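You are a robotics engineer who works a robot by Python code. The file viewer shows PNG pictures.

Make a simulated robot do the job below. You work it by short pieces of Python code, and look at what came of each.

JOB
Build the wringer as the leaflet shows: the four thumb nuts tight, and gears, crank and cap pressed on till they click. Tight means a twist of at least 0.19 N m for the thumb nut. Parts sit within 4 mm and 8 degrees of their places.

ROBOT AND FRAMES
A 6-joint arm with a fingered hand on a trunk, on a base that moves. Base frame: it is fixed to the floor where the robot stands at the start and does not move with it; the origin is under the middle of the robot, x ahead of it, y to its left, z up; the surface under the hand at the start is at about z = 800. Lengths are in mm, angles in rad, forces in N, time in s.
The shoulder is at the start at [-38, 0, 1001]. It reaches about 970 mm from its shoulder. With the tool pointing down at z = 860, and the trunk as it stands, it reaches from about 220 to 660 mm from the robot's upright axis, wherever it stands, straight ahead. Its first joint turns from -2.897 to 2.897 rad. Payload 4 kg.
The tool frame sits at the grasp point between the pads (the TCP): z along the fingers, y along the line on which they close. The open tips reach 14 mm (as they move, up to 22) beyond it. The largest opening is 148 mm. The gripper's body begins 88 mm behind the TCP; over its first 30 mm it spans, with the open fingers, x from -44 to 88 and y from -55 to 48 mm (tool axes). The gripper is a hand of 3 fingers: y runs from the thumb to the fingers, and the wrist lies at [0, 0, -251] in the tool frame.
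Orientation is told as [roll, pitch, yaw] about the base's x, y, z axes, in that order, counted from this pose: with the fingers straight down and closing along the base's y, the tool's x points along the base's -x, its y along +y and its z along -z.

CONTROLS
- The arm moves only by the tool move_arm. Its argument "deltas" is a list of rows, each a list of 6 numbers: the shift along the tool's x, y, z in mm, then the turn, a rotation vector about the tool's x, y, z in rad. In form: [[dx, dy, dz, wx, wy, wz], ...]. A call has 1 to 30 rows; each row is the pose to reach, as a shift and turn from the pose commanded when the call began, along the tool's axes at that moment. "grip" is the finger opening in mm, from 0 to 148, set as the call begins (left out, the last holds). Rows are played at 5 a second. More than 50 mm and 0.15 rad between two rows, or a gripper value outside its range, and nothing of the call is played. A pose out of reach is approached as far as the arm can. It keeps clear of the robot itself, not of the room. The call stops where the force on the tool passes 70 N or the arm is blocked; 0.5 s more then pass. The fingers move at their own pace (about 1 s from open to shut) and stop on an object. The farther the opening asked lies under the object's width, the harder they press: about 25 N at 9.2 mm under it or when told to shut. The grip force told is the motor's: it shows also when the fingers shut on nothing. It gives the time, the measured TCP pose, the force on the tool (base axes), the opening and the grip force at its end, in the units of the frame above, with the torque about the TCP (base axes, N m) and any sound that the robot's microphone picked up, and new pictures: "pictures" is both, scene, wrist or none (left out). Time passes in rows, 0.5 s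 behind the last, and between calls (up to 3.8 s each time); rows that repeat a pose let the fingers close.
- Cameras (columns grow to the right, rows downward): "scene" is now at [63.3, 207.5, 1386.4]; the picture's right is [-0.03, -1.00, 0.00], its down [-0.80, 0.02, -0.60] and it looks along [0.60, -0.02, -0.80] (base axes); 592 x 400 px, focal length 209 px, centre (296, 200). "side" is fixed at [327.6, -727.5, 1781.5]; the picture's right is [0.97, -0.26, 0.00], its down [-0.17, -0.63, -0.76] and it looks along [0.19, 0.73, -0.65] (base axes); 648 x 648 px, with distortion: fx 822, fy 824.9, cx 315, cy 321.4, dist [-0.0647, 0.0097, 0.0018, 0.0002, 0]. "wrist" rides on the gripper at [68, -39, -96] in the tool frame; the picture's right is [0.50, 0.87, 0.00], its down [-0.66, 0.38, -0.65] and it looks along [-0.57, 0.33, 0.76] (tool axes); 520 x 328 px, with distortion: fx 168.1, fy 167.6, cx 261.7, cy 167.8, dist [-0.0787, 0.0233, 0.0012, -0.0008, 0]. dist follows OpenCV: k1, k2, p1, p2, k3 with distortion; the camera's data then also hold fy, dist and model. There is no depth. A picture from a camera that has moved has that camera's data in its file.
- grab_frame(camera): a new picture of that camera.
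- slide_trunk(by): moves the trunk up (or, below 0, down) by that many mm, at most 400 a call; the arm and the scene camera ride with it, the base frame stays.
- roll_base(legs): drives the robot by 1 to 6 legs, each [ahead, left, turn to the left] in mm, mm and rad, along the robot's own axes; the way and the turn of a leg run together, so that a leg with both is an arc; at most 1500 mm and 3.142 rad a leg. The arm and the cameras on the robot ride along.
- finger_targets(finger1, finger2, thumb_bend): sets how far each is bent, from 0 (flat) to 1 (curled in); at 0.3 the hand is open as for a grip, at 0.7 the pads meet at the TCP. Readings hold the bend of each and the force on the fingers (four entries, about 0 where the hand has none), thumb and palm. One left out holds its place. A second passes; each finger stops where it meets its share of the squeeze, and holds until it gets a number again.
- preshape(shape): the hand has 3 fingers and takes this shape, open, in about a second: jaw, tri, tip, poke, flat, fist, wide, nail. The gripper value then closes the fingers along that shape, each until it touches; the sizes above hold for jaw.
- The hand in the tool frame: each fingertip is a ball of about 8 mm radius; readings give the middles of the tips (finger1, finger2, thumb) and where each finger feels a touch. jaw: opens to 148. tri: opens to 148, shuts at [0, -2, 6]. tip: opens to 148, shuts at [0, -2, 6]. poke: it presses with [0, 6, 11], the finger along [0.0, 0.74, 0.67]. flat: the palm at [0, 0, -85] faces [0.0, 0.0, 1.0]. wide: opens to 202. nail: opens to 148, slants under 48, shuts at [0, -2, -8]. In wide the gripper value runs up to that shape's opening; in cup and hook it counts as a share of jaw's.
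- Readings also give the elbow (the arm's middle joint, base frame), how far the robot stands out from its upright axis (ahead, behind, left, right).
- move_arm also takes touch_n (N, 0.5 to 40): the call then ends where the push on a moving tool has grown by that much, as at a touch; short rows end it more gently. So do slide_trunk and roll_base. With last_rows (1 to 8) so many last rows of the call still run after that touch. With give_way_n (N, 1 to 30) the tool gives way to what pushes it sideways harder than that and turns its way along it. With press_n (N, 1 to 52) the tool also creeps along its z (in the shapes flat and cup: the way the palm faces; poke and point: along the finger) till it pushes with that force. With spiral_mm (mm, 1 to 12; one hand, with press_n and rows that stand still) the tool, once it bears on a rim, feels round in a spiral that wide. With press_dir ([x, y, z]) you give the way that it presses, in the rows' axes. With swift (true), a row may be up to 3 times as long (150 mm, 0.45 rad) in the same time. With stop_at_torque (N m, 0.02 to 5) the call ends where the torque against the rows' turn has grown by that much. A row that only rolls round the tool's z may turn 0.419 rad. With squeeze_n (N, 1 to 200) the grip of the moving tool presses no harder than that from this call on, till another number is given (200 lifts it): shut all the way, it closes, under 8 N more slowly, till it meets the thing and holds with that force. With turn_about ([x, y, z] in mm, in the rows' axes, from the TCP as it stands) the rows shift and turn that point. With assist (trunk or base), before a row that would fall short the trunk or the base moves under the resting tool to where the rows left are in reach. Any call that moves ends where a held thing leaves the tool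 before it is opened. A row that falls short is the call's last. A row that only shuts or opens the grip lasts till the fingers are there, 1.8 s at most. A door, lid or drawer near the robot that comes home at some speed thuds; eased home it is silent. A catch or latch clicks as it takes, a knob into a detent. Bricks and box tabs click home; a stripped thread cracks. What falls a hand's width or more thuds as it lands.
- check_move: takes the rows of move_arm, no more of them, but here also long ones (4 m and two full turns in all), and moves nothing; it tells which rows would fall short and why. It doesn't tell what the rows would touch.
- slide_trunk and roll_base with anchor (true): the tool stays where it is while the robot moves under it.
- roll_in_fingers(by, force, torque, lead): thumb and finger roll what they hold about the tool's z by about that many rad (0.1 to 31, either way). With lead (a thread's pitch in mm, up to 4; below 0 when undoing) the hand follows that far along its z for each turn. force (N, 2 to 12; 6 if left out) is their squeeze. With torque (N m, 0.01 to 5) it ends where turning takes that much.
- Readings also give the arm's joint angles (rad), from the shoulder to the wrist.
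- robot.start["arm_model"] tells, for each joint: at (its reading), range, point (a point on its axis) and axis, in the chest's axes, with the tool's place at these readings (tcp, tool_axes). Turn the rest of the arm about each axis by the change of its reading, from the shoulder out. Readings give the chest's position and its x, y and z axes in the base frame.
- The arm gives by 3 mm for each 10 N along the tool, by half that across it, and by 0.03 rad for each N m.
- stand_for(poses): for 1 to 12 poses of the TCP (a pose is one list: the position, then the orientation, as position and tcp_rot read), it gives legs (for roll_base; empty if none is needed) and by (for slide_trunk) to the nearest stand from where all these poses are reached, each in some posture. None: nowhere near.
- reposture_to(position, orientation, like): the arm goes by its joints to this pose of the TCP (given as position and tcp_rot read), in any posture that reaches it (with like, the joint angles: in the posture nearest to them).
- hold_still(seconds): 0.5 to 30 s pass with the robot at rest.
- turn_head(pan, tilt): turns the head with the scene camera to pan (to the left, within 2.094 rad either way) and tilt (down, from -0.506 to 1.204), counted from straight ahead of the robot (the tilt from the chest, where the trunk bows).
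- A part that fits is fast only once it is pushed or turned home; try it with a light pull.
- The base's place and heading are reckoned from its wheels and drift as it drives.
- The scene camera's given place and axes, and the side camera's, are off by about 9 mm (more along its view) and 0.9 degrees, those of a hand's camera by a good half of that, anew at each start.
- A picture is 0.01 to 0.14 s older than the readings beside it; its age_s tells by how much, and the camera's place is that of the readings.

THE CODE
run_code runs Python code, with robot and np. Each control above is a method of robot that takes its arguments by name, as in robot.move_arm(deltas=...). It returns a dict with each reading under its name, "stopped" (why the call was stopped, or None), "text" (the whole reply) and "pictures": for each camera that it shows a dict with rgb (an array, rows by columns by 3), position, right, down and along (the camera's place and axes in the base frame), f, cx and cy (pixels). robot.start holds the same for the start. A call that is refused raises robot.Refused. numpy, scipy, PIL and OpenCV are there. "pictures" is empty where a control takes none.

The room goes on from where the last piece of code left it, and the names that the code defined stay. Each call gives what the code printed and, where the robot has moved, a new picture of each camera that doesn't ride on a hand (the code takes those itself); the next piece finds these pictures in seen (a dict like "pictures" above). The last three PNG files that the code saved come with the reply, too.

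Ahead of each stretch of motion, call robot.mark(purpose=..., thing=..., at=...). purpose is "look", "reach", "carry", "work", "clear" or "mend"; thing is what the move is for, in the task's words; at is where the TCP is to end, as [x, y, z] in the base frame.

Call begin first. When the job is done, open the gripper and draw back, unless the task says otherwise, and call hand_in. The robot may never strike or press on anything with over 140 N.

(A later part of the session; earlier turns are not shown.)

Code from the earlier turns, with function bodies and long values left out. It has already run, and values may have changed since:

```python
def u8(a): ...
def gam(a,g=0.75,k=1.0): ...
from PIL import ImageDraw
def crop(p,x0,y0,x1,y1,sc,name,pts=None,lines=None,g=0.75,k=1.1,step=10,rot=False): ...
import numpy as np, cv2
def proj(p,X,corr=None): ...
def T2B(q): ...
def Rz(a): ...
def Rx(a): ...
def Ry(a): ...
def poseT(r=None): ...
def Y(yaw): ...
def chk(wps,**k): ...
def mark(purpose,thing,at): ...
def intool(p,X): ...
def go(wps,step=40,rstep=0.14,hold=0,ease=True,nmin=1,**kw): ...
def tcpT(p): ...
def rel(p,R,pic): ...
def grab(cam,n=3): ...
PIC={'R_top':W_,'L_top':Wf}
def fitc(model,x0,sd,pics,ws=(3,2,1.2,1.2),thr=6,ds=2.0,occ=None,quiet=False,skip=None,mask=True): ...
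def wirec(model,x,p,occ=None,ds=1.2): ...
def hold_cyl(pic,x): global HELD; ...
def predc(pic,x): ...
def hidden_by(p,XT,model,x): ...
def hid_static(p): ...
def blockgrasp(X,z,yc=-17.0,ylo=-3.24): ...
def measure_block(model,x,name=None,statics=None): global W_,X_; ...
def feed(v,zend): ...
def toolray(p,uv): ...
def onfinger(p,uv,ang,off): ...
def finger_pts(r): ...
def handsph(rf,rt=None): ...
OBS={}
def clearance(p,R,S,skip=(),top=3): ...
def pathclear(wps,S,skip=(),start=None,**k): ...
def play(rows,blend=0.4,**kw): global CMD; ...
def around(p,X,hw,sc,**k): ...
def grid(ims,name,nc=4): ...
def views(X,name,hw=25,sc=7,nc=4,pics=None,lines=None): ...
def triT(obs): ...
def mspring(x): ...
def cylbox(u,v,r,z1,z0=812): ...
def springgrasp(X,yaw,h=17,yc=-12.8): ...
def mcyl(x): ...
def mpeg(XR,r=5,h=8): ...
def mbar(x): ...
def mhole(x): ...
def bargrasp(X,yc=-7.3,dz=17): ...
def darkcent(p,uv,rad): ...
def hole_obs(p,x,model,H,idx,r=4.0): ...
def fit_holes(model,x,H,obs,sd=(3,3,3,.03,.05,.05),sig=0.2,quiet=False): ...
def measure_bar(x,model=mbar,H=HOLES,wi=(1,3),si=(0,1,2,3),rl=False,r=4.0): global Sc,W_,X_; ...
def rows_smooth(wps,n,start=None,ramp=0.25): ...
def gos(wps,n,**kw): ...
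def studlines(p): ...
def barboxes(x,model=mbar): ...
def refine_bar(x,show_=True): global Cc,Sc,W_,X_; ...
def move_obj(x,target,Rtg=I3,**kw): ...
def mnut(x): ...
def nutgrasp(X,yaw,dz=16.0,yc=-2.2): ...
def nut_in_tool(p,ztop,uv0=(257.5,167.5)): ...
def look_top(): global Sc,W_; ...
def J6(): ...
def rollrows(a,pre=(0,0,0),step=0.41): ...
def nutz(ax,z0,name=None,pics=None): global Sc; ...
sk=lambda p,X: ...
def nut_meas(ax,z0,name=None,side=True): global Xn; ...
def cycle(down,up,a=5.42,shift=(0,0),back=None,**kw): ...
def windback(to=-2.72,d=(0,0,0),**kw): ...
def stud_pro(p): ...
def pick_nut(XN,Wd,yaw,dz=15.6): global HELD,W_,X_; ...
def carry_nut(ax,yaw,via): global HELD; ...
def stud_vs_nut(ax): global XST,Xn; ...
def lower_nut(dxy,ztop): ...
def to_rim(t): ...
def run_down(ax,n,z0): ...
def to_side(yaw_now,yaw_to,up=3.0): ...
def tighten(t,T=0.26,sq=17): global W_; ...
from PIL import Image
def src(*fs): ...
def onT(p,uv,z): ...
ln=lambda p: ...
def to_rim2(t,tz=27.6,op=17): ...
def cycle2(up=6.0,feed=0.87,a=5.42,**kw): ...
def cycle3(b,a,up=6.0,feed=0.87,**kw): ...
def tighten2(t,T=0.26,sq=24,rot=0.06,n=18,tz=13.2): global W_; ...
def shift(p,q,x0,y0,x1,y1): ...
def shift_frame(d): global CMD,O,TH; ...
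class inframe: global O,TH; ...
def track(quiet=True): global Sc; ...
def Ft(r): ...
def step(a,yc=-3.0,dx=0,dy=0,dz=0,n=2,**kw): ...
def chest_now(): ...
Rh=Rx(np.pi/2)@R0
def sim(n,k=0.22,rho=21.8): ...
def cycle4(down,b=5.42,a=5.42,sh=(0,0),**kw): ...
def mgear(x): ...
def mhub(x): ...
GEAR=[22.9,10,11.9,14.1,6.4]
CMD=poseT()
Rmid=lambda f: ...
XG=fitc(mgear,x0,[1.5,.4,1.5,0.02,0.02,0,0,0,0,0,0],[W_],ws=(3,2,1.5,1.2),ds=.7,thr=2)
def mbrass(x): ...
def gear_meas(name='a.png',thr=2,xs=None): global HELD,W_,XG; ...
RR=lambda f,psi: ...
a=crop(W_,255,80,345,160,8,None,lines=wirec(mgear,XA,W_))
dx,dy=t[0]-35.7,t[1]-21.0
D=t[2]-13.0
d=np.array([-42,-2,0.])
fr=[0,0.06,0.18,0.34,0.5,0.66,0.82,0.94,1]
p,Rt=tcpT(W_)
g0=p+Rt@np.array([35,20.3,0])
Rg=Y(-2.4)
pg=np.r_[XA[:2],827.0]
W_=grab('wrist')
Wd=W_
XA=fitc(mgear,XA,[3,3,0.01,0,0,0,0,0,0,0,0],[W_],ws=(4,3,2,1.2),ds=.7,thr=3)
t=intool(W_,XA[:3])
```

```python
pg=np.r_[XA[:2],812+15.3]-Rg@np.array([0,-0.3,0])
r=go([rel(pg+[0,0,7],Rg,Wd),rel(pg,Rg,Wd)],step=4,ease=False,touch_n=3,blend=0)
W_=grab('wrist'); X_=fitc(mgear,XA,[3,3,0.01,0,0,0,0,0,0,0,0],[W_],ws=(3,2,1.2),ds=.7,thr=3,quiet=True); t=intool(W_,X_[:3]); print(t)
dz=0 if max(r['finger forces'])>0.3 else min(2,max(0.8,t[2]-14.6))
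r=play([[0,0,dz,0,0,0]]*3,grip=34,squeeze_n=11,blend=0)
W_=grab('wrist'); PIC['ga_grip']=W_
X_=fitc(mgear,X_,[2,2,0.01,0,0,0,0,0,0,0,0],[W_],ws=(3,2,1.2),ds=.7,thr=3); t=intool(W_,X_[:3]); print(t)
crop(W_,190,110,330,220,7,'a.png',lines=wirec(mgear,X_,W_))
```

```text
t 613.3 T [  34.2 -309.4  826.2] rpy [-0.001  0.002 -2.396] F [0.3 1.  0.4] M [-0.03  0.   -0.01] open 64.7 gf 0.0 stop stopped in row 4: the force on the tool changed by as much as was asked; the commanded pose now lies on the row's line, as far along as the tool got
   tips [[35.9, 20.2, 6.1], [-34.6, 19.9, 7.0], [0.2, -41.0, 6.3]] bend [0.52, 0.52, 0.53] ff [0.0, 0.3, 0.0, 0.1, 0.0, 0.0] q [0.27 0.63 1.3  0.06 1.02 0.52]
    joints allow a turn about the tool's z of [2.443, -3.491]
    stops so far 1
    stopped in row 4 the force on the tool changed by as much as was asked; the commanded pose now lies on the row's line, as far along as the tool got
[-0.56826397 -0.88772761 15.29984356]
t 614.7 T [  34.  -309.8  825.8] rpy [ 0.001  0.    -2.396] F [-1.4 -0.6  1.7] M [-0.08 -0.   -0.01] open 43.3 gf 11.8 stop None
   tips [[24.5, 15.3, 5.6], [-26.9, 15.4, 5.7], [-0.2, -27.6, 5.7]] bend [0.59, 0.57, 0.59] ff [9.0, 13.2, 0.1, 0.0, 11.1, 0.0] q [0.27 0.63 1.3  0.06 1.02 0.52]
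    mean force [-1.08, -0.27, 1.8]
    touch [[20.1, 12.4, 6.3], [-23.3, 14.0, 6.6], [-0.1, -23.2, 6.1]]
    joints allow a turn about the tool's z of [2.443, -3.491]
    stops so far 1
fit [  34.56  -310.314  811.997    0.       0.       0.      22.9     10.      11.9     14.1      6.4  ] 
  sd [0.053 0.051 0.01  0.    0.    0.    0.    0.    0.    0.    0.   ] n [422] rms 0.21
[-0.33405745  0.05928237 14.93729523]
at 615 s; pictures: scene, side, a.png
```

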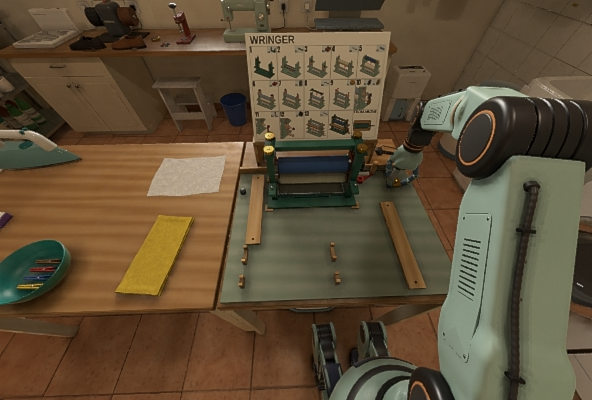

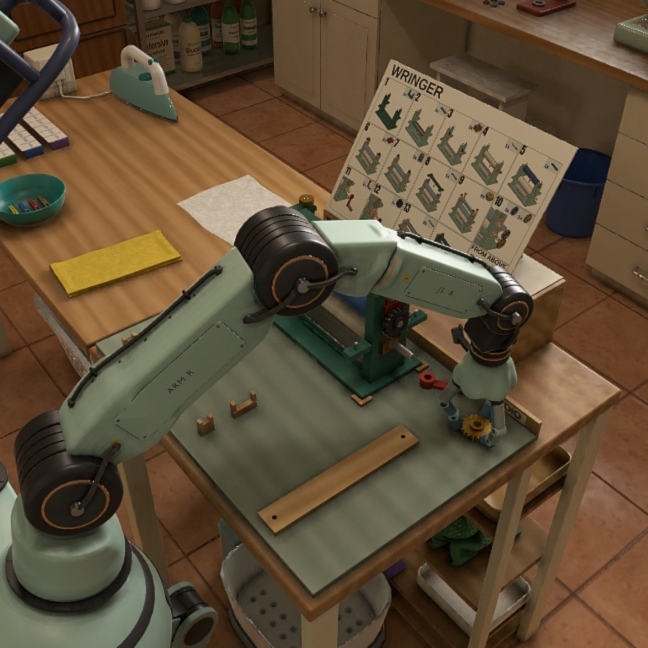

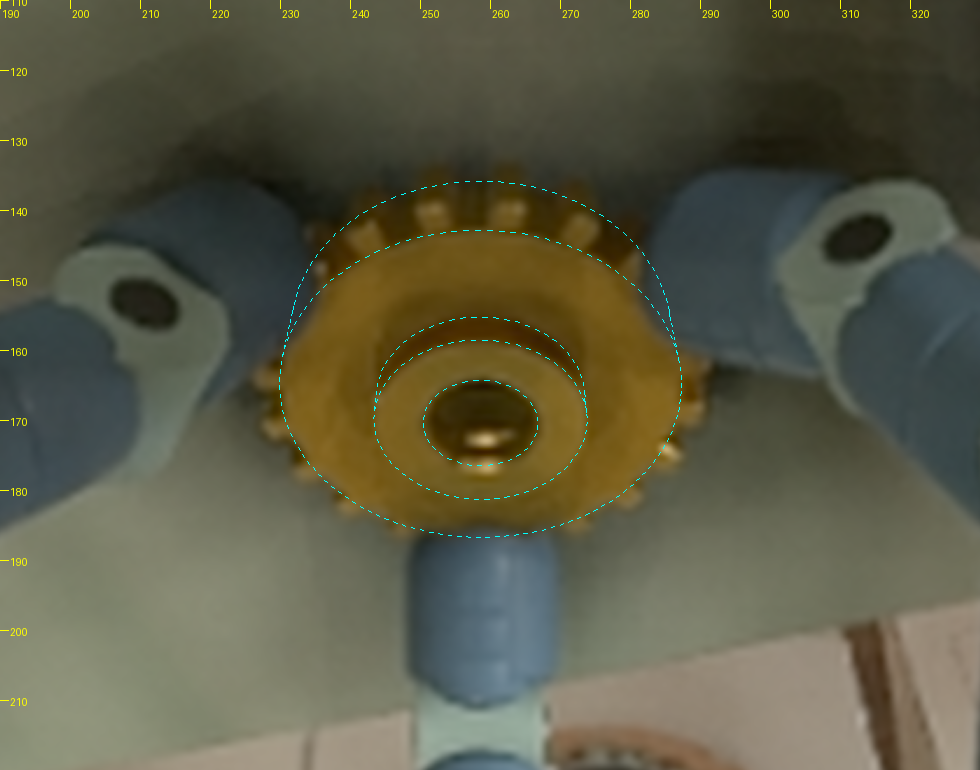

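```python
HELD=(np.array([-0.3,0.0,14.9]),None)
OBS.pop('gold',None)
Ra=Rh@Rz(2.147); p0,R_0=CMD
wps=[(p0+[0,0,16],R_0),([18,-298,880],RR(0.25,-2.3)),([3,-258,905],Rz(-0.04)@RR(0.72,-2.19)),([0,-224,901],Rz(-0.02)@RR(0.97,-2.147)),([0,-208,900],Ra)]
print(np.abs(RR(1,-2.147)-Ra).max())
print(pathclear(wps,handsph(29),step=25,rstep=0.12)); chk(wps,step=25,start=CMD)
mark('carry','gold gear',[0,-200,900])
r=go(wps,step=25,rstep=0.12)
XLo=np.array([0,-142.5,898,0,np.pi/2,0,6,42.0])
t=gear_meas(thr=3); PIC['ga_shaft']=W_
crop(W_,0,0,520,328,2,'b.png')
```

```text
0.0
(16, [(11.7, 'mat', [34.0, -309.0, 838.0]), (18.4, 'shaftL', [-0.0, -208.0, 900.0]), (21.5, 'mat', [-0.0, -217.0, 901.0])], (18.4, 'shaftL', [-0.0, -208.0, 900.0]))
15 every row is in reach
fingertips at the last pose, as now bent (base frame): [[753.0, 169.0, 914.0], [728.0, 158.0, 870.0], [708.0, 150.0, 916.0]]
t 618.3 T [  -0.5 -208.6  900.4] rpy [-1.568  0.997  3.14 ] F [-0.4  1.5 -1.9] M [ 0.01 -0.   -0.03] open 43.4 gf 10.8 stop None
   tips [[24.5, 15.3, 5.6], [-26.9, 15.4, 5.7], [-0.2, -27.6, 5.7]] bend [0.59, 0.57, 0.59] ff [8.8, 11.9, 0.0, 0.0, 9.8, 0.0] q [ 0.5   1.    1.14  1.28  1.98 -0.26]
    touch [[20.2, 13.7, 6.2], [-23.6, 14.1, 5.8], [-1.5, -23.2, 6.2]]
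    joints allow a turn about the tool's z of [3.142, -2.618]
    stops so far 1
reloc n 569 rms 0.38 dTCP [ 1.32 -2.2  -2.35] drot [0.0028 0.0013 0.0048]
gear [   2.366 -194.546  898.455   -0.016    1.584] in tool [-0.35  0.65 15.16] tcp [   2.02 -209.71  899.05] cmd [  -0.2  -208.22  900.16]
at 618 s; pictures: scene, side, a.png, b.png
```

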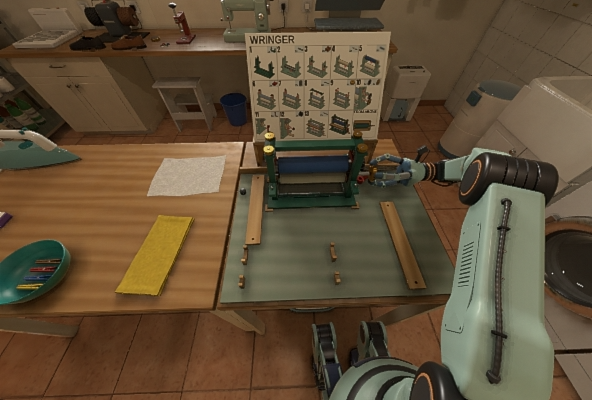

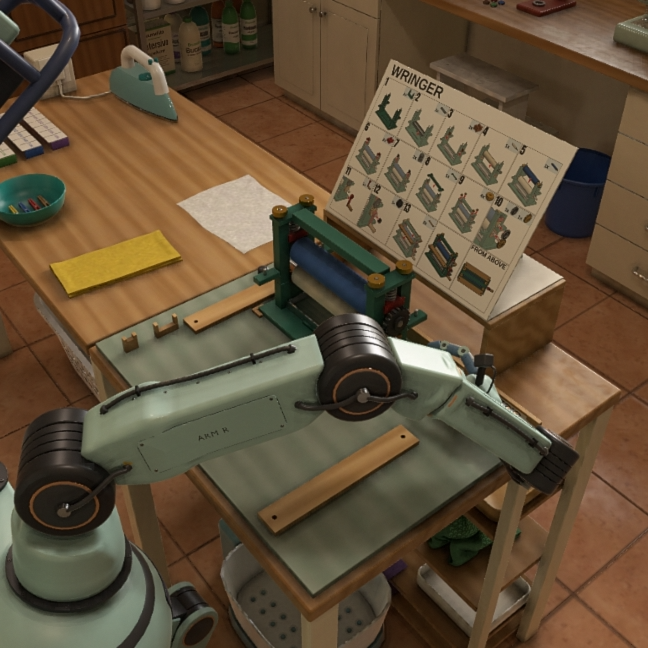

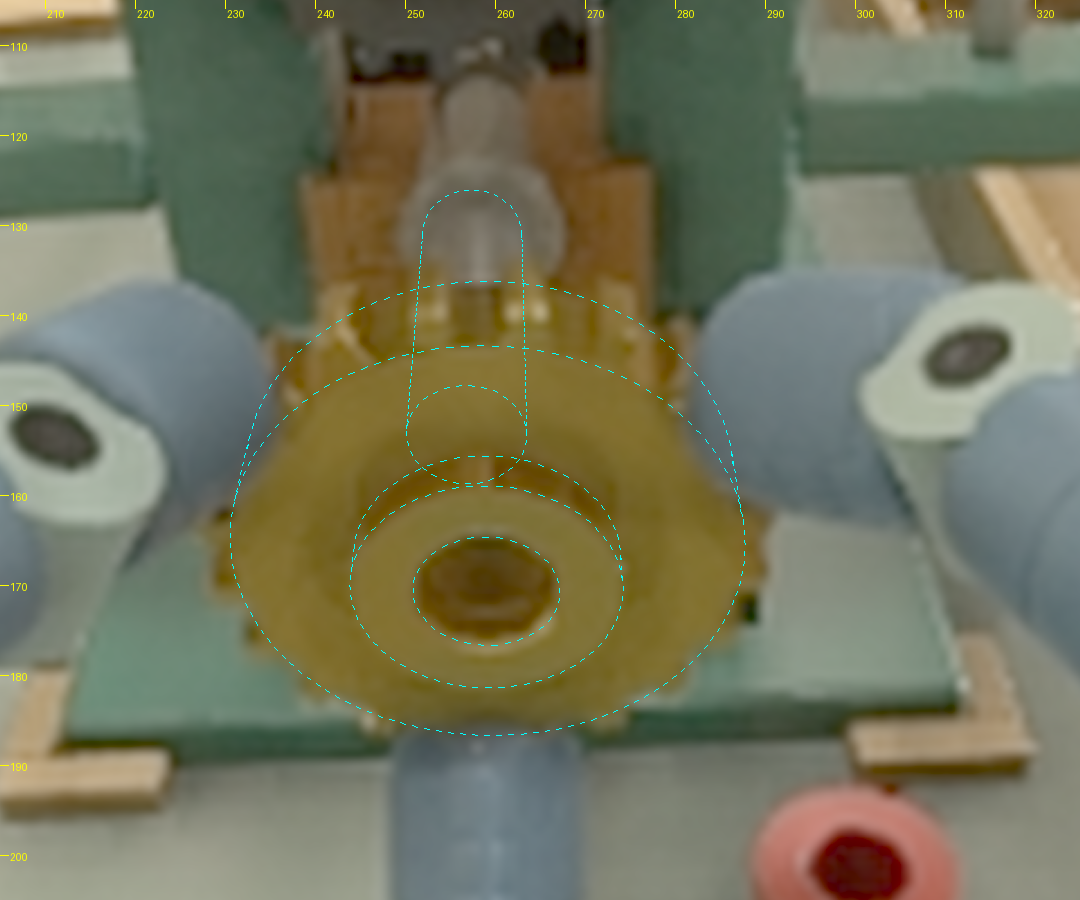

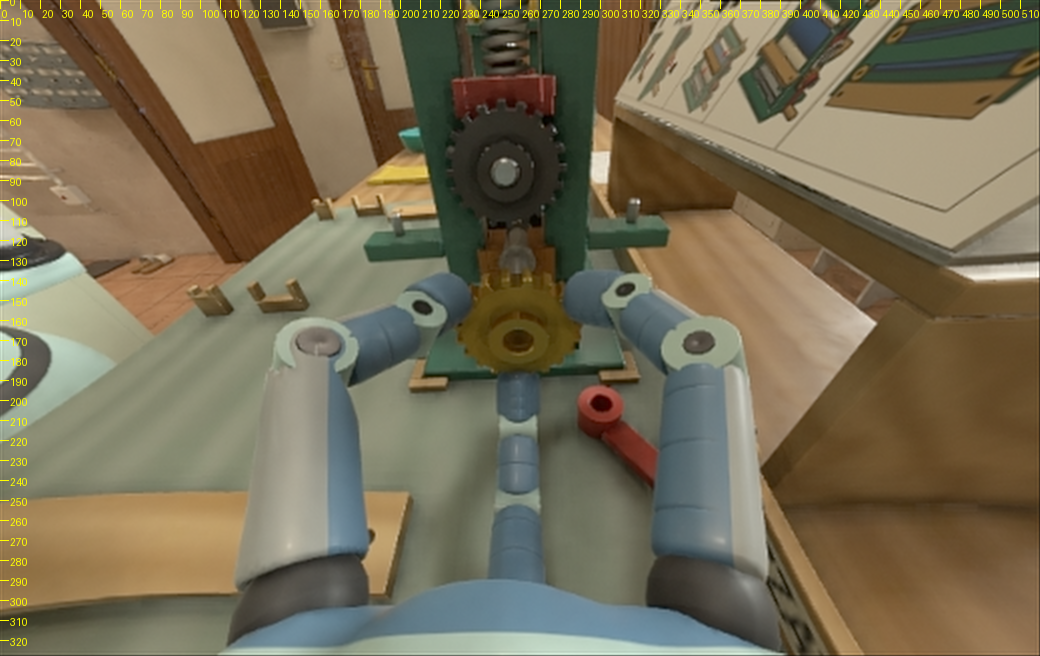

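```python
def orthov(p,v,u0,u1,z0,z1,sc,name=None,g=0.55,step=10):
    Wd_=int((u1-u0)*sc); Hd=int((z1-z0)*sc)
    U,Z=np.meshgrid(u0+np.arange(Wd_)/sc,z1-np.arange(Hd)/sc)
    X=T2B(np.stack([U,np.full_like(U,v),Z],-1).reshape(-1,3)); uv=proj(p,X).reshape(Hd,Wd_,2).astype(np.float32)
    out=cv2.remap(p['rgb'].astype(np.float32),uv[...,0],uv[...,1],cv2.INTER_LANCZOS4)
    im=Image.fromarray(u8(gam(out,g,1.1))); d=ImageDraw.Draw(im)
    for u in range(int(np.ceil(u0/step)*step),int(u1)+1,step): x=(u-u0)*sc; d.line([(x,0),(x,8)],fill=(255,255,0)); d.text((x+2,8),str(u),fill=(255,255,0))
    for z in range(int(np.ceil(z0/step)*step),int(z1)+1,step): y=(z1-z)*sc; d.line([(0,y),(8,y)],fill=(255,255,0)); d.text((10,y-4),str(z),fill=(255,255,0))
    d.line([((0-u0)*sc,0),((0-u0)*sc,Hd)],fill=(0,255,255))
    if name: im.save(name)
    return im
a=orthov(W_,-152,-35,35,905,980,10); b=orthov(W_,-204,-35,35,860,935,10); grid([a,b],'a.png')
Xc=fitc(mcyl,[0.5,-139.5,898,0,np.pi/2,0,10,3],[1.5,0,1,0,0,0,1,0],[W_],ws=(2,1.5,1.2),ds=.5,thr=3)
XB=fitc(mgear,[0,-142.5,948,0,np.pi/2,0,*GEAR],[1.5,1.5,1.5,0,0,0,0,0,0,0,0],[W_],ws=(2,1.5,1.2),ds=.7,thr=2)
crop(W_,215,40,300,150,9,'b.png',g=0.5,lines=wirec(mcyl,Xc,W_)+wirec(mgear,XB,W_))
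```

```text
fit [   1.042 -139.5    897.6      0.       1.571    0.      10.051    3.   ] 
  sd [0.117 0.    0.169 0.    0.    0.    0.101 0.   ] n [193] rms 0.15
fit [  -0.36  -144.357  948.481    0.       1.571    0.      22.9     10.      11.9     14.1      6.4  ] 
  sd [0.055 0.348 0.076 0.    0.    0.    0.    0.    0.    0.    0.   ] n [493] rms 0.21
at 618 s; pictures: a.png, b.png
```

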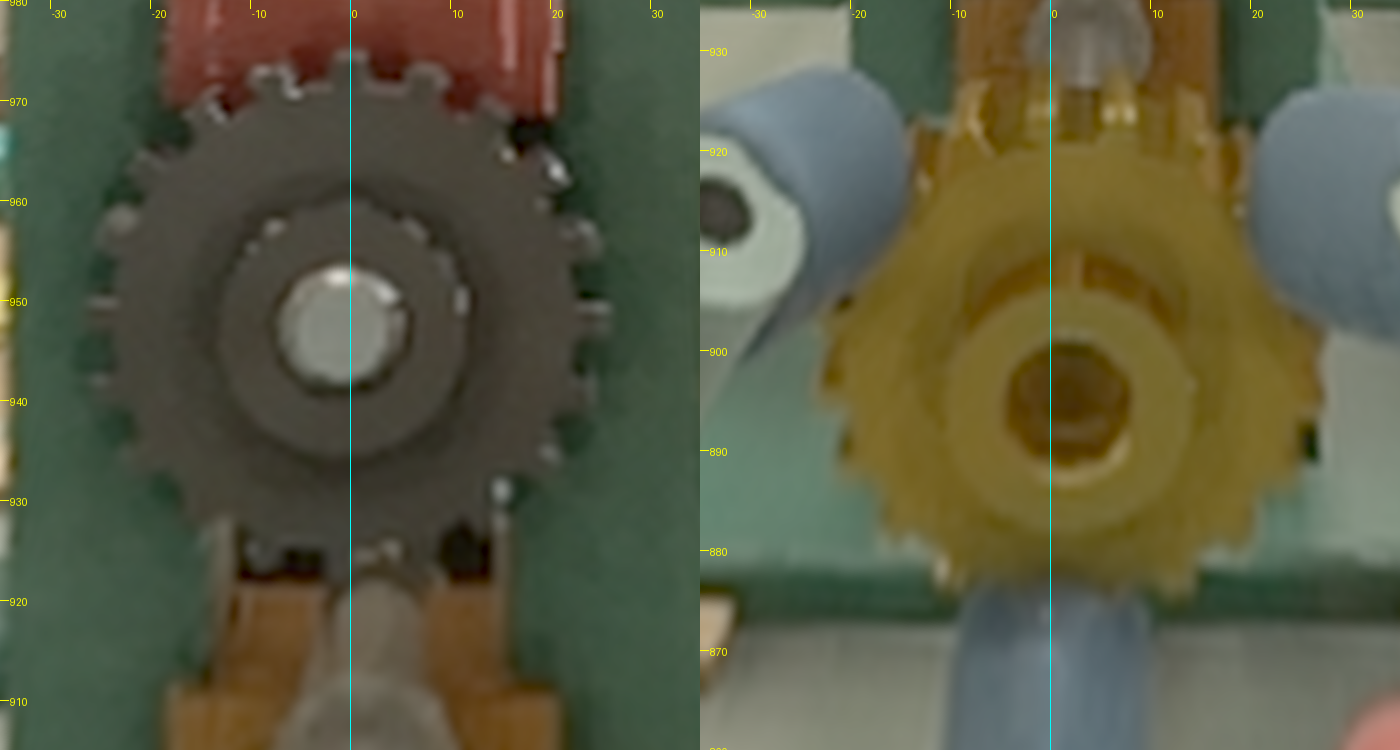

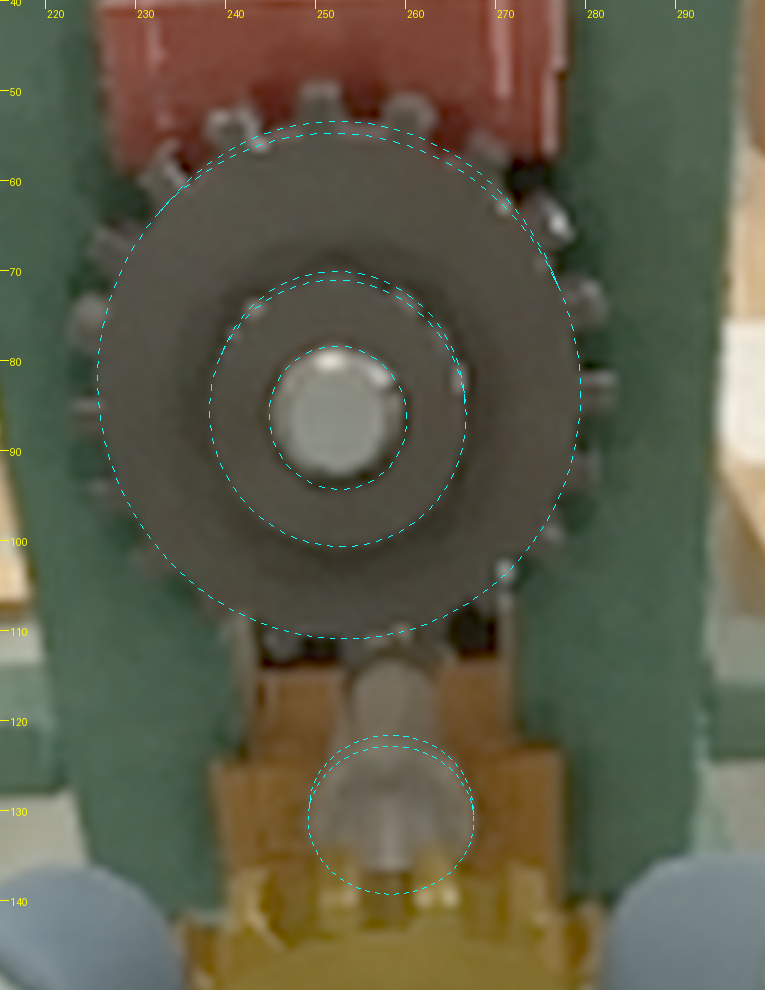

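```python
XLo[0],XLo[2]=0.9,897.8
mark('work','gold gear',CMD[0]+[-1.4,52,-0.6])
dl=np.array([XLo[0]-XG[0],0,XLo[2]-XG[2]])
rows=[np.r_[CMD[1].T@(dl*min(1,(i+1)/2)+[0,d,0]),0,0,-0.05*min(1,(i+1)/2)] for i,d in enumerate((3,6,8.5,10,11.5,13.5,16,20,25,30,35,39))]
r=play(rows,touch_n=4.5,blend=0)
t=gear_meas(thr=3)
```

```text
t 620.0 T [  -1.4 -200.7  901.5] rpy [-1.569  1.046  3.14 ] F [ 0.7 -2.   0.6] M [ 0.    0.01 -0.01] open 43.7 gf 11.1 stop stopped in row 6: the force on the tool changed by as much as was asked; the commanded pose now lies on the row's line, as far along as the tool got
   tips [[24.7, 15.7, 5.2], [-26.9, 15.4, 5.7], [-0.2, -27.6, 5.7]] bend [0.59, 0.57, 0.59] ff [10.4, 11.9, 0.0, 0.0, 10.6, 0.1] q [ 0.49  0.99  1.18  1.28  1.96 -0.33]
    touch [[20.2, 13.5, 5.3], [-22.9, 13.6, 5.6], [0.6, -23.3, 6.4]]
    joints allow a turn about the tool's z of [3.316, -2.618]
    stops so far 1
    stopped in row 6 the force on the tool changed by as much as was asked; the commanded pose now lies on the row's line, as far along as the tool got
reloc n 581 rms 0.39 dTCP [ 1.56 -0.35 -2.72] drot [ 0.0007 -0.0001  0.0016]
gear [   0.556 -186.245  898.522   -0.01     1.579] in tool [-0.72  0.54 15.28] tcp [   0.4  -201.52  899.43] cmd [  -1.38 -200.68  901.5 ]
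at 620 s; pictures: scene, side, a.png
```

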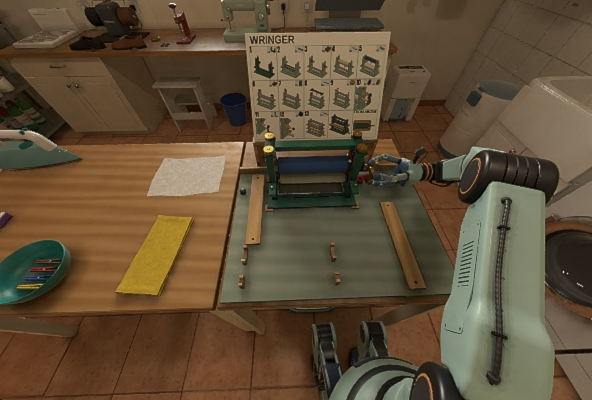

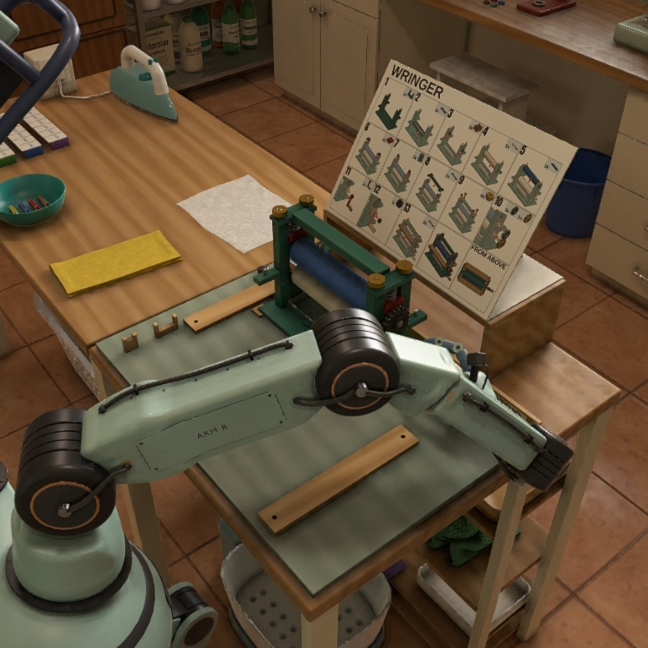

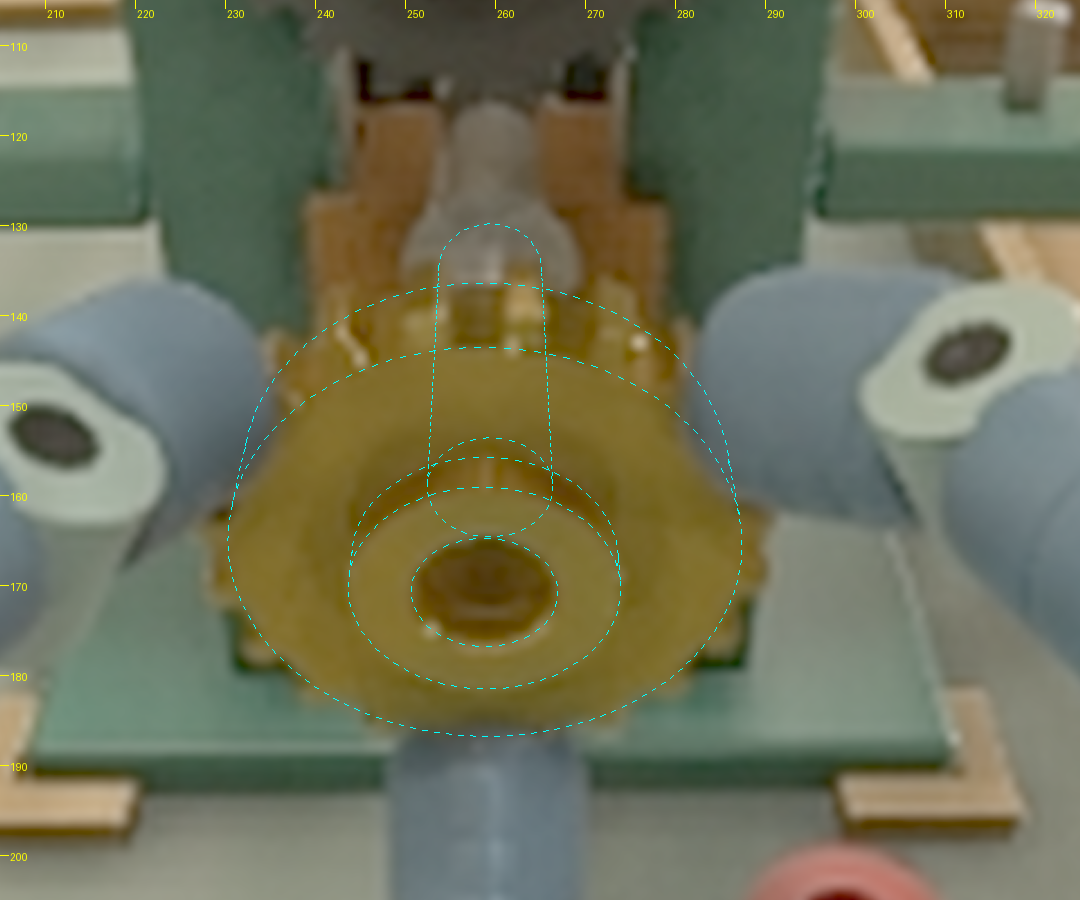

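```python
dl=np.array([0.4,0,0.6])
rows=[np.r_[CMD[1].T@(dl+[0,d,0]),0,0,0] for d in (0,1.2,2.5,4,6,9,13,18,23,28,31)]
r=play(rows,touch_n=6,blend=0)
t=gear_meas(thr=3)
```

```text
t 621.6 T [  -1.4 -197.2  902.7] rpy [-1.567  1.046 -3.141] F [1.1 1.5 0.1] M [ 0.01  0.01 -0.02] open 42.5 gf 11.0 stop stopped in row 6: the force on the tool changed by as much as was asked; the commanded pose now lies on the row's line, as far along as the tool got
   tips [[24.7, 15.7, 5.2], [-26.9, 15.4, 5.7], [-0.2, -27.6, 5.7]] bend [0.59, 0.57, 0.59] ff [10.0, 11.4, 0.0, 0.1, 9.2, 0.1] q [ 0.48  0.98  1.18  1.28  1.96 -0.33]
    touch [[20.4, 14.3, 4.9], [-23.0, 12.6, 6.1], [0.3, -23.5, 5.4]]
    joints allow a turn about the tool's z of [3.316, -2.618]
    stops so far 1
    stopped in row 6 the force on the tool changed by as much as was asked; the commanded pose now lies on the row's line, as far along as the tool got
reloc n 574 rms 0.38 dTCP [ 2.03 -1.2  -1.99] drot [0.0005 0.0006 0.0011]
gear [   0.616 -183.239  899.171   -0.02     1.577] in tool [-0.72  0.1  15.35] tcp [   0.88 -198.59  899.87] cmd [  -1.41 -197.19  902.7 ]
at 622 s; pictures: scene, side, a.png
```

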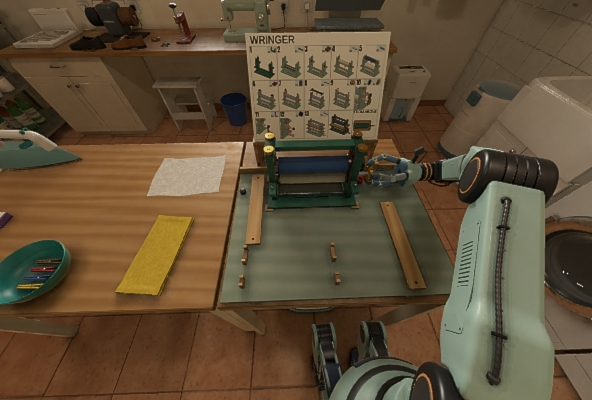

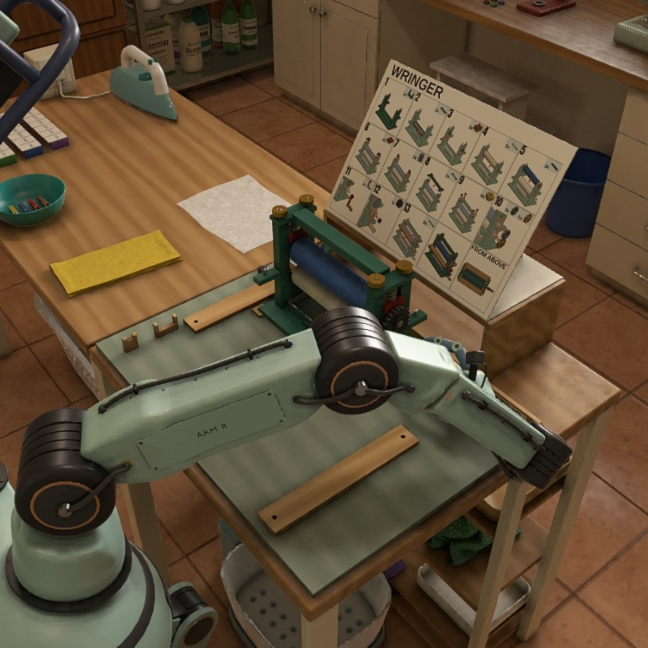

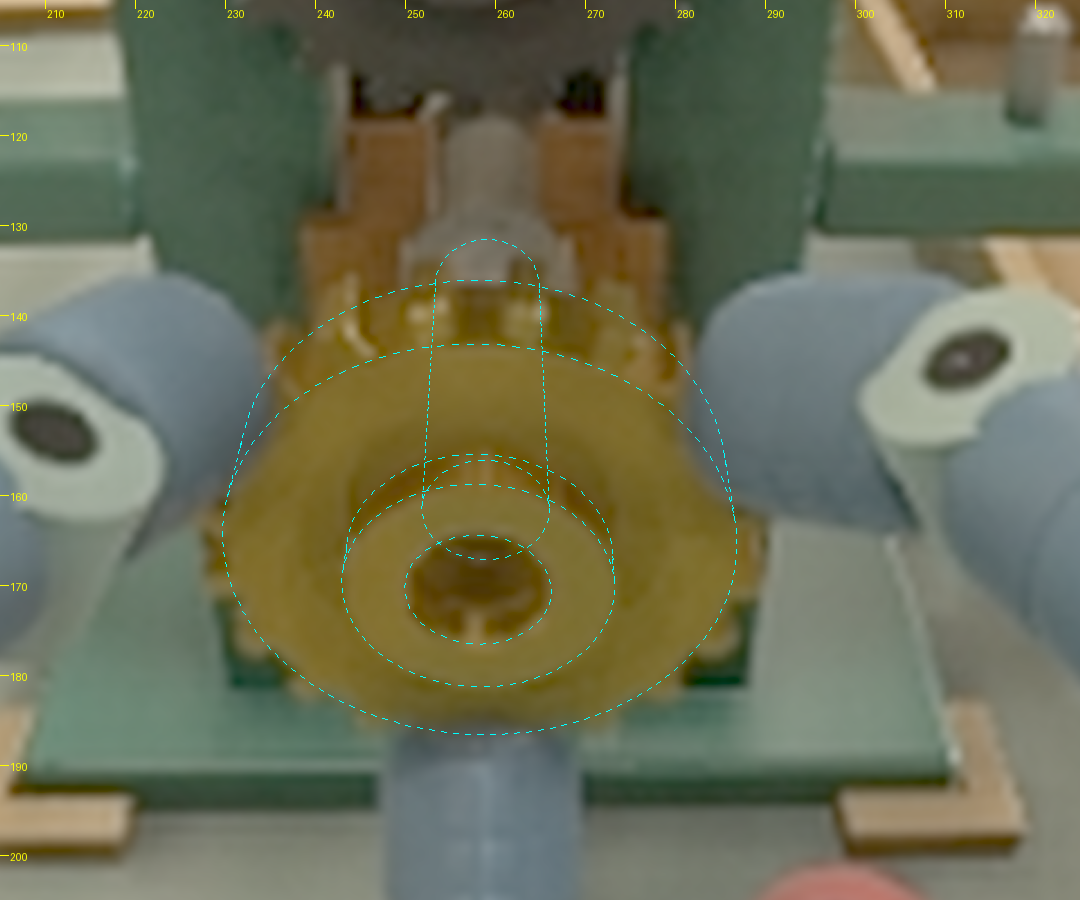

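```python
dl=np.array([0.5,0,0.2])
rows=[np.r_[CMD[1].T@(dl+[0,d,0]),0,0,0] for d in (1,2.5,4,6,8,11,15,19,23,27)]
r=play(rows,touch_n=11,blend=0)
t=gear_meas(thr=3)
```

```text
t 624.0 T [   0.4 -170.9  900.7] rpy [-1.569  1.046  3.14 ] F [ 0.2 -0.7 -0.2] M [-0.01 -0.03  0.01] open 42.4 gf 10.4 stop None
   tips [[24.7, 15.7, 5.2], [-26.9, 15.4, 5.7], [-0.2, -27.6, 5.7]] bend [0.59, 0.57, 0.59] ff [9.0, 11.3, 0.1, 0.0, 10.1, 0.0] q [ 0.45  0.95  1.25  1.3   1.92 -0.36]
    touch [[20.0, 13.1, 6.3], [-23.3, 13.1, 6.5], [0.1, -23.6, 6.0]]
    joints allow a turn about the tool's z of [3.316, -2.618]
    stops so far 1
reloc n 554 rms 0.41 dTCP [ 1.27 -0.66 -1.6 ] drot [ 0.0042 -0.0003  0.0043]
gear [   1.277 -157.584  898.388   -0.021    1.543] in tool [-1.22  0.48 15.32] tcp [   1.48 -172.91  899.65] cmd [  -0.91 -170.19  902.9 ]
at 624 s; pictures: scene, side, a.png
```

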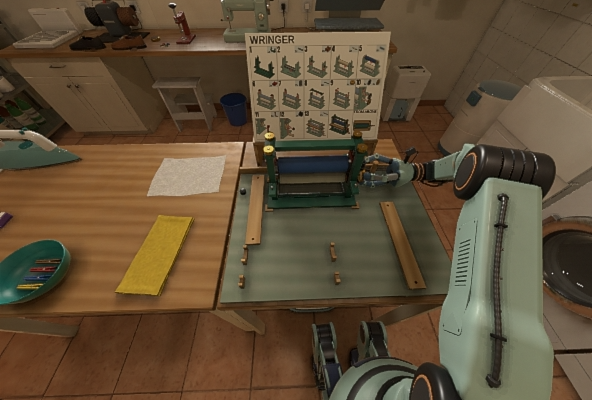

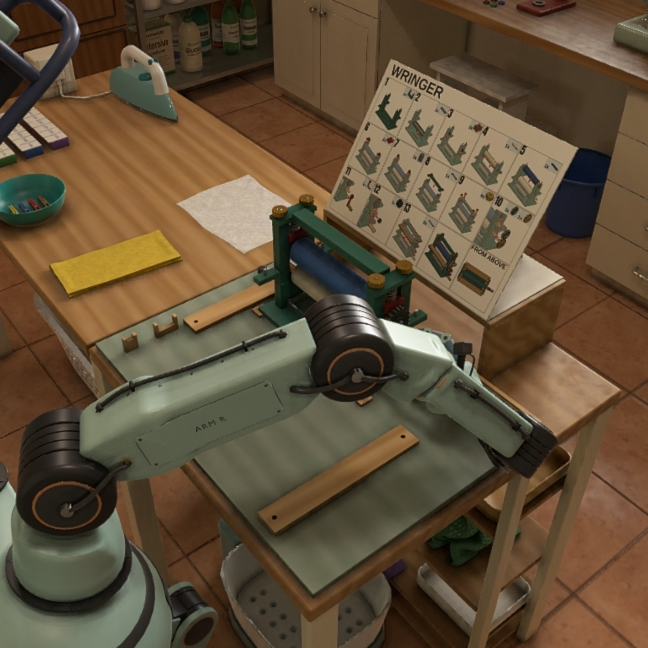

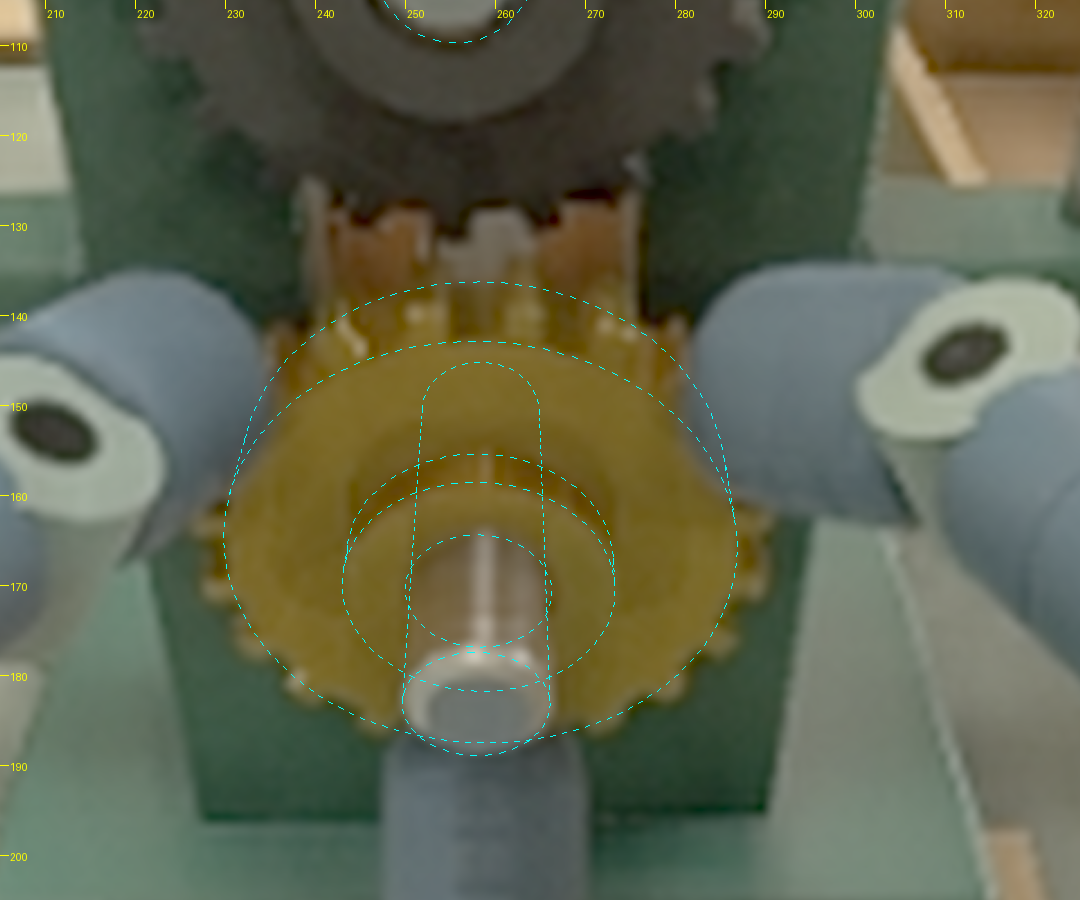

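```python
rows=[np.r_[CMD[1].T@np.array([0.2,d,-0.4]),0,0,-0.065] for d in (1.5,4,6,8,10,12,13.5,15,16.3,17.3)]
r=play(rows,touch_n=9,blend=0)
t=gear_meas(thr=3)
```

```text
t 626.2 T [  -0.4 -157.5  901.7] rpy [-1.567  1.105 -3.139] F [ 0.1 -6.6  0. ] M [ 0.01  0.01 -0.01] open 42.9 gf 10.4 stop None
   tips [[24.7, 15.7, 5.2], [-26.9, 15.4, 5.7], [-0.2, -27.6, 5.7]] bend [0.59, 0.58, 0.59] ff [9.6, 11.6, 0.0, 0.1, 10.9, 0.1] q [ 0.43  0.94  1.28  1.3   1.9  -0.43]
    touch [[19.5, 13.0, 5.0], [-22.7, 12.7, 5.8], [-0.1, -22.7, 6.4]]
    joints allow a turn about the tool's z of [3.316, -2.443]
    heard snap
    stops so far 1
reloc n 508 rms 0.41 dTCP [ 1.27 -1.26 -2.34] drot [ 0.0007 -0.0005  0.0024]
gear [   1.246 -143.276  898.321   -0.001    1.545] in tool [-1.39  0.53 15.46] tcp [   1.37 -158.74  899.82] cmd [  -0.71 -152.89  902.5 ]
at 626 s; pictures: scene, side, a.png
```

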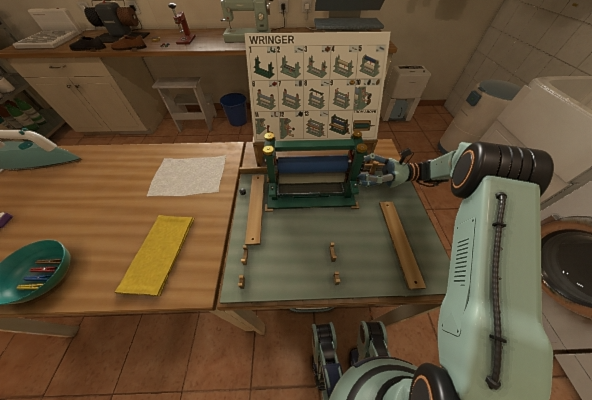

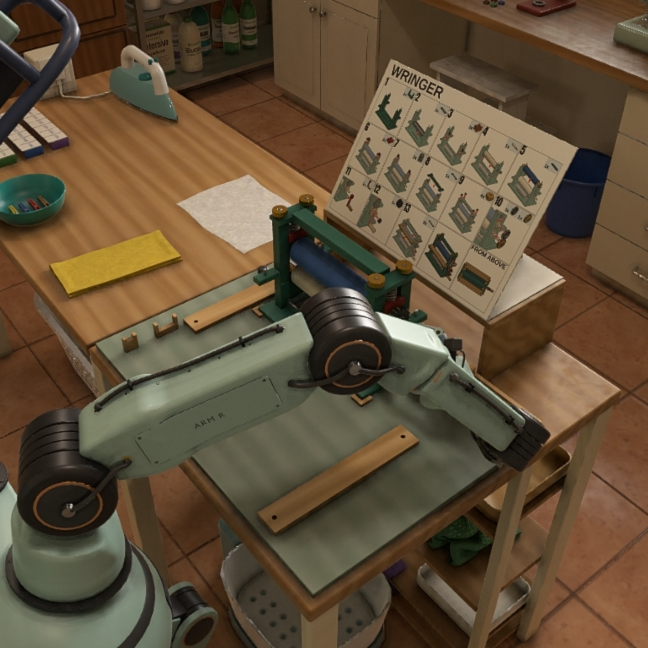

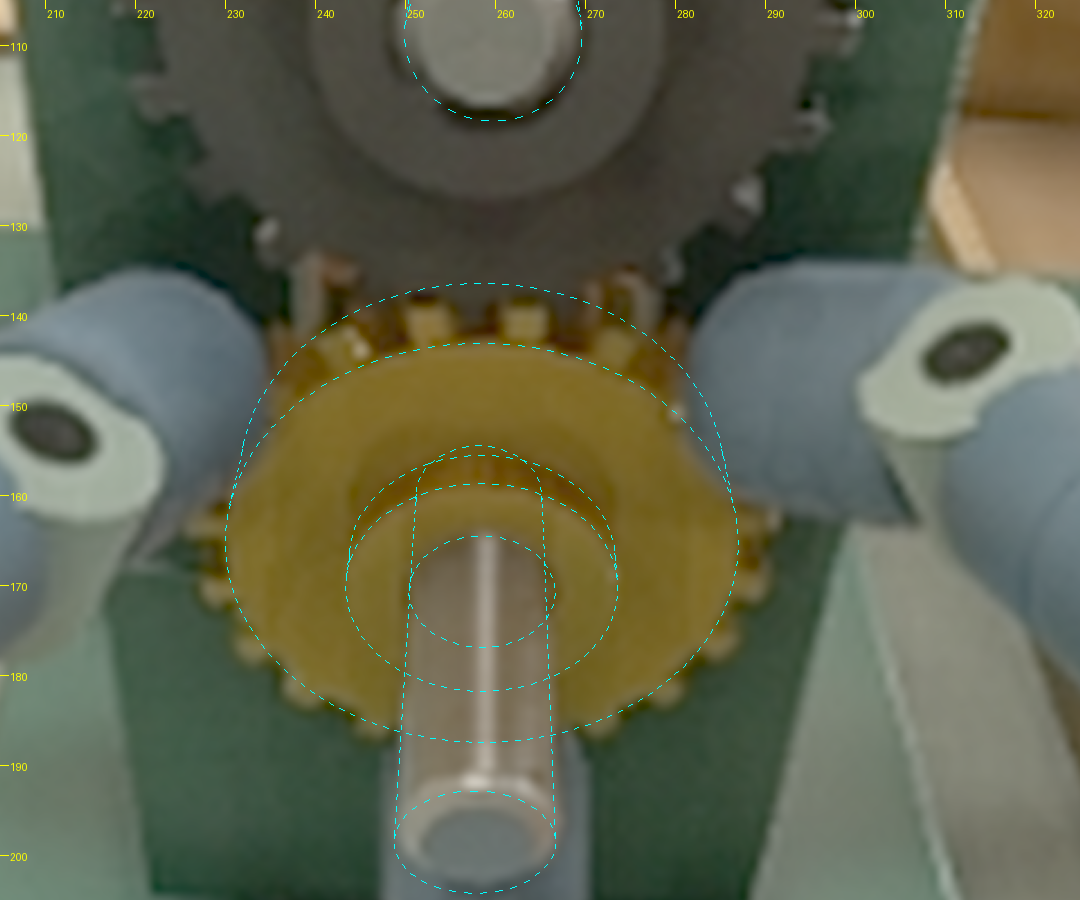

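```python
r=play([[0,0,-d,0,0,0] for d in(2.5,5,7,7)],blend=0)
t=gear_meas(thr=3); PIC['ga_home']=W_
XE=fitc(mcyl,[1.1,-157,898.4,0,np.pi/2,0,6,27],[.7,0,.7,0,0,0,0,1.5],[W_],ws=(2,1.5,1.2),ds=.5,thr=3)
def mtube(x):
    u,v,z,th,a,b,r,h,ri=x
    return [(r,0,h),(-ri,0,h)],Rz(th)@Rx(a)@Ry(b),np.array([u,v,z])
ps=[PIC['ga_shaft'],PIC['gb_shaft']]
XC=fitc(mtube,[41,-189,812,0,0,0,13,16,6.4],[3,3,0.01,0,0,0,1,3,.5],ps,ws=(5,4,3,2,1.2),ds=.7,thr=3)
a=crop(ps[0],275,180,345,250,9,None,lines=wirec(mtube,XC,ps[0])); b=crop(ps[1],370,160,520,260,6,None,lines=wirec(mtube,XC,ps[1])); grid([a,b],'b.png')
crop(W_,235,150,285,215,12,'c.png',lines=wirec(mcyl,XE,W_))
```

```text
t 627.1 T [  -0.3 -159.6  901. ] rpy [-1.567  1.105 -3.139] F [0.2 4.6 3.2] M [0.06 0.01 0.01] open 42.2 gf 11.0 stop None
   tips [[26.3, 15.4, 7.0], [-26.9, 15.4, 5.7], [-0.2, -27.6, 5.7]] bend [0.58, 0.58, 0.59] ff [9.5, 10.1, 0.0, 0.0, 9.6, 0.1] q [ 0.43  0.94  1.28  1.3   1.91 -0.43]
    touch [[20.9, 12.8, 6.2], [-21.8, 12.9, 6.8], [1.3, -22.7, 5.5]]
    joints allow a turn about the tool's z of [3.316, -2.443]
    stops so far 1
reloc n 484 rms 0.4 dTCP [ 1.09 -1.19 -0.27] drot [-0.0004  0.      0.0006]
gear [   1.176 -143.072  897.988   -0.006    1.521] in tool [-1.39  0.83 16.5 ] tcp [   1.07 -159.57  899.64] cmd [  -0.73 -159.89  902.51]
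fit [   1.088 -157.     899.307    0.       1.571    0.       6.      27.375] 
  sd [0.056 0.    0.229 0.    0.    0.    0.    0.214] n [218] rms 0.17
fit [  42.71  -188.77   811.999    0.       0.       0.       9.76    16.438    9.761] 
  sd [0.079 0.124 0.01  0.    0.    0.    0.072 0.21  0.079] n [272, 224] rms 0.31
at 627 s; pictures: scene, side, a.png, b.png, c.png
```

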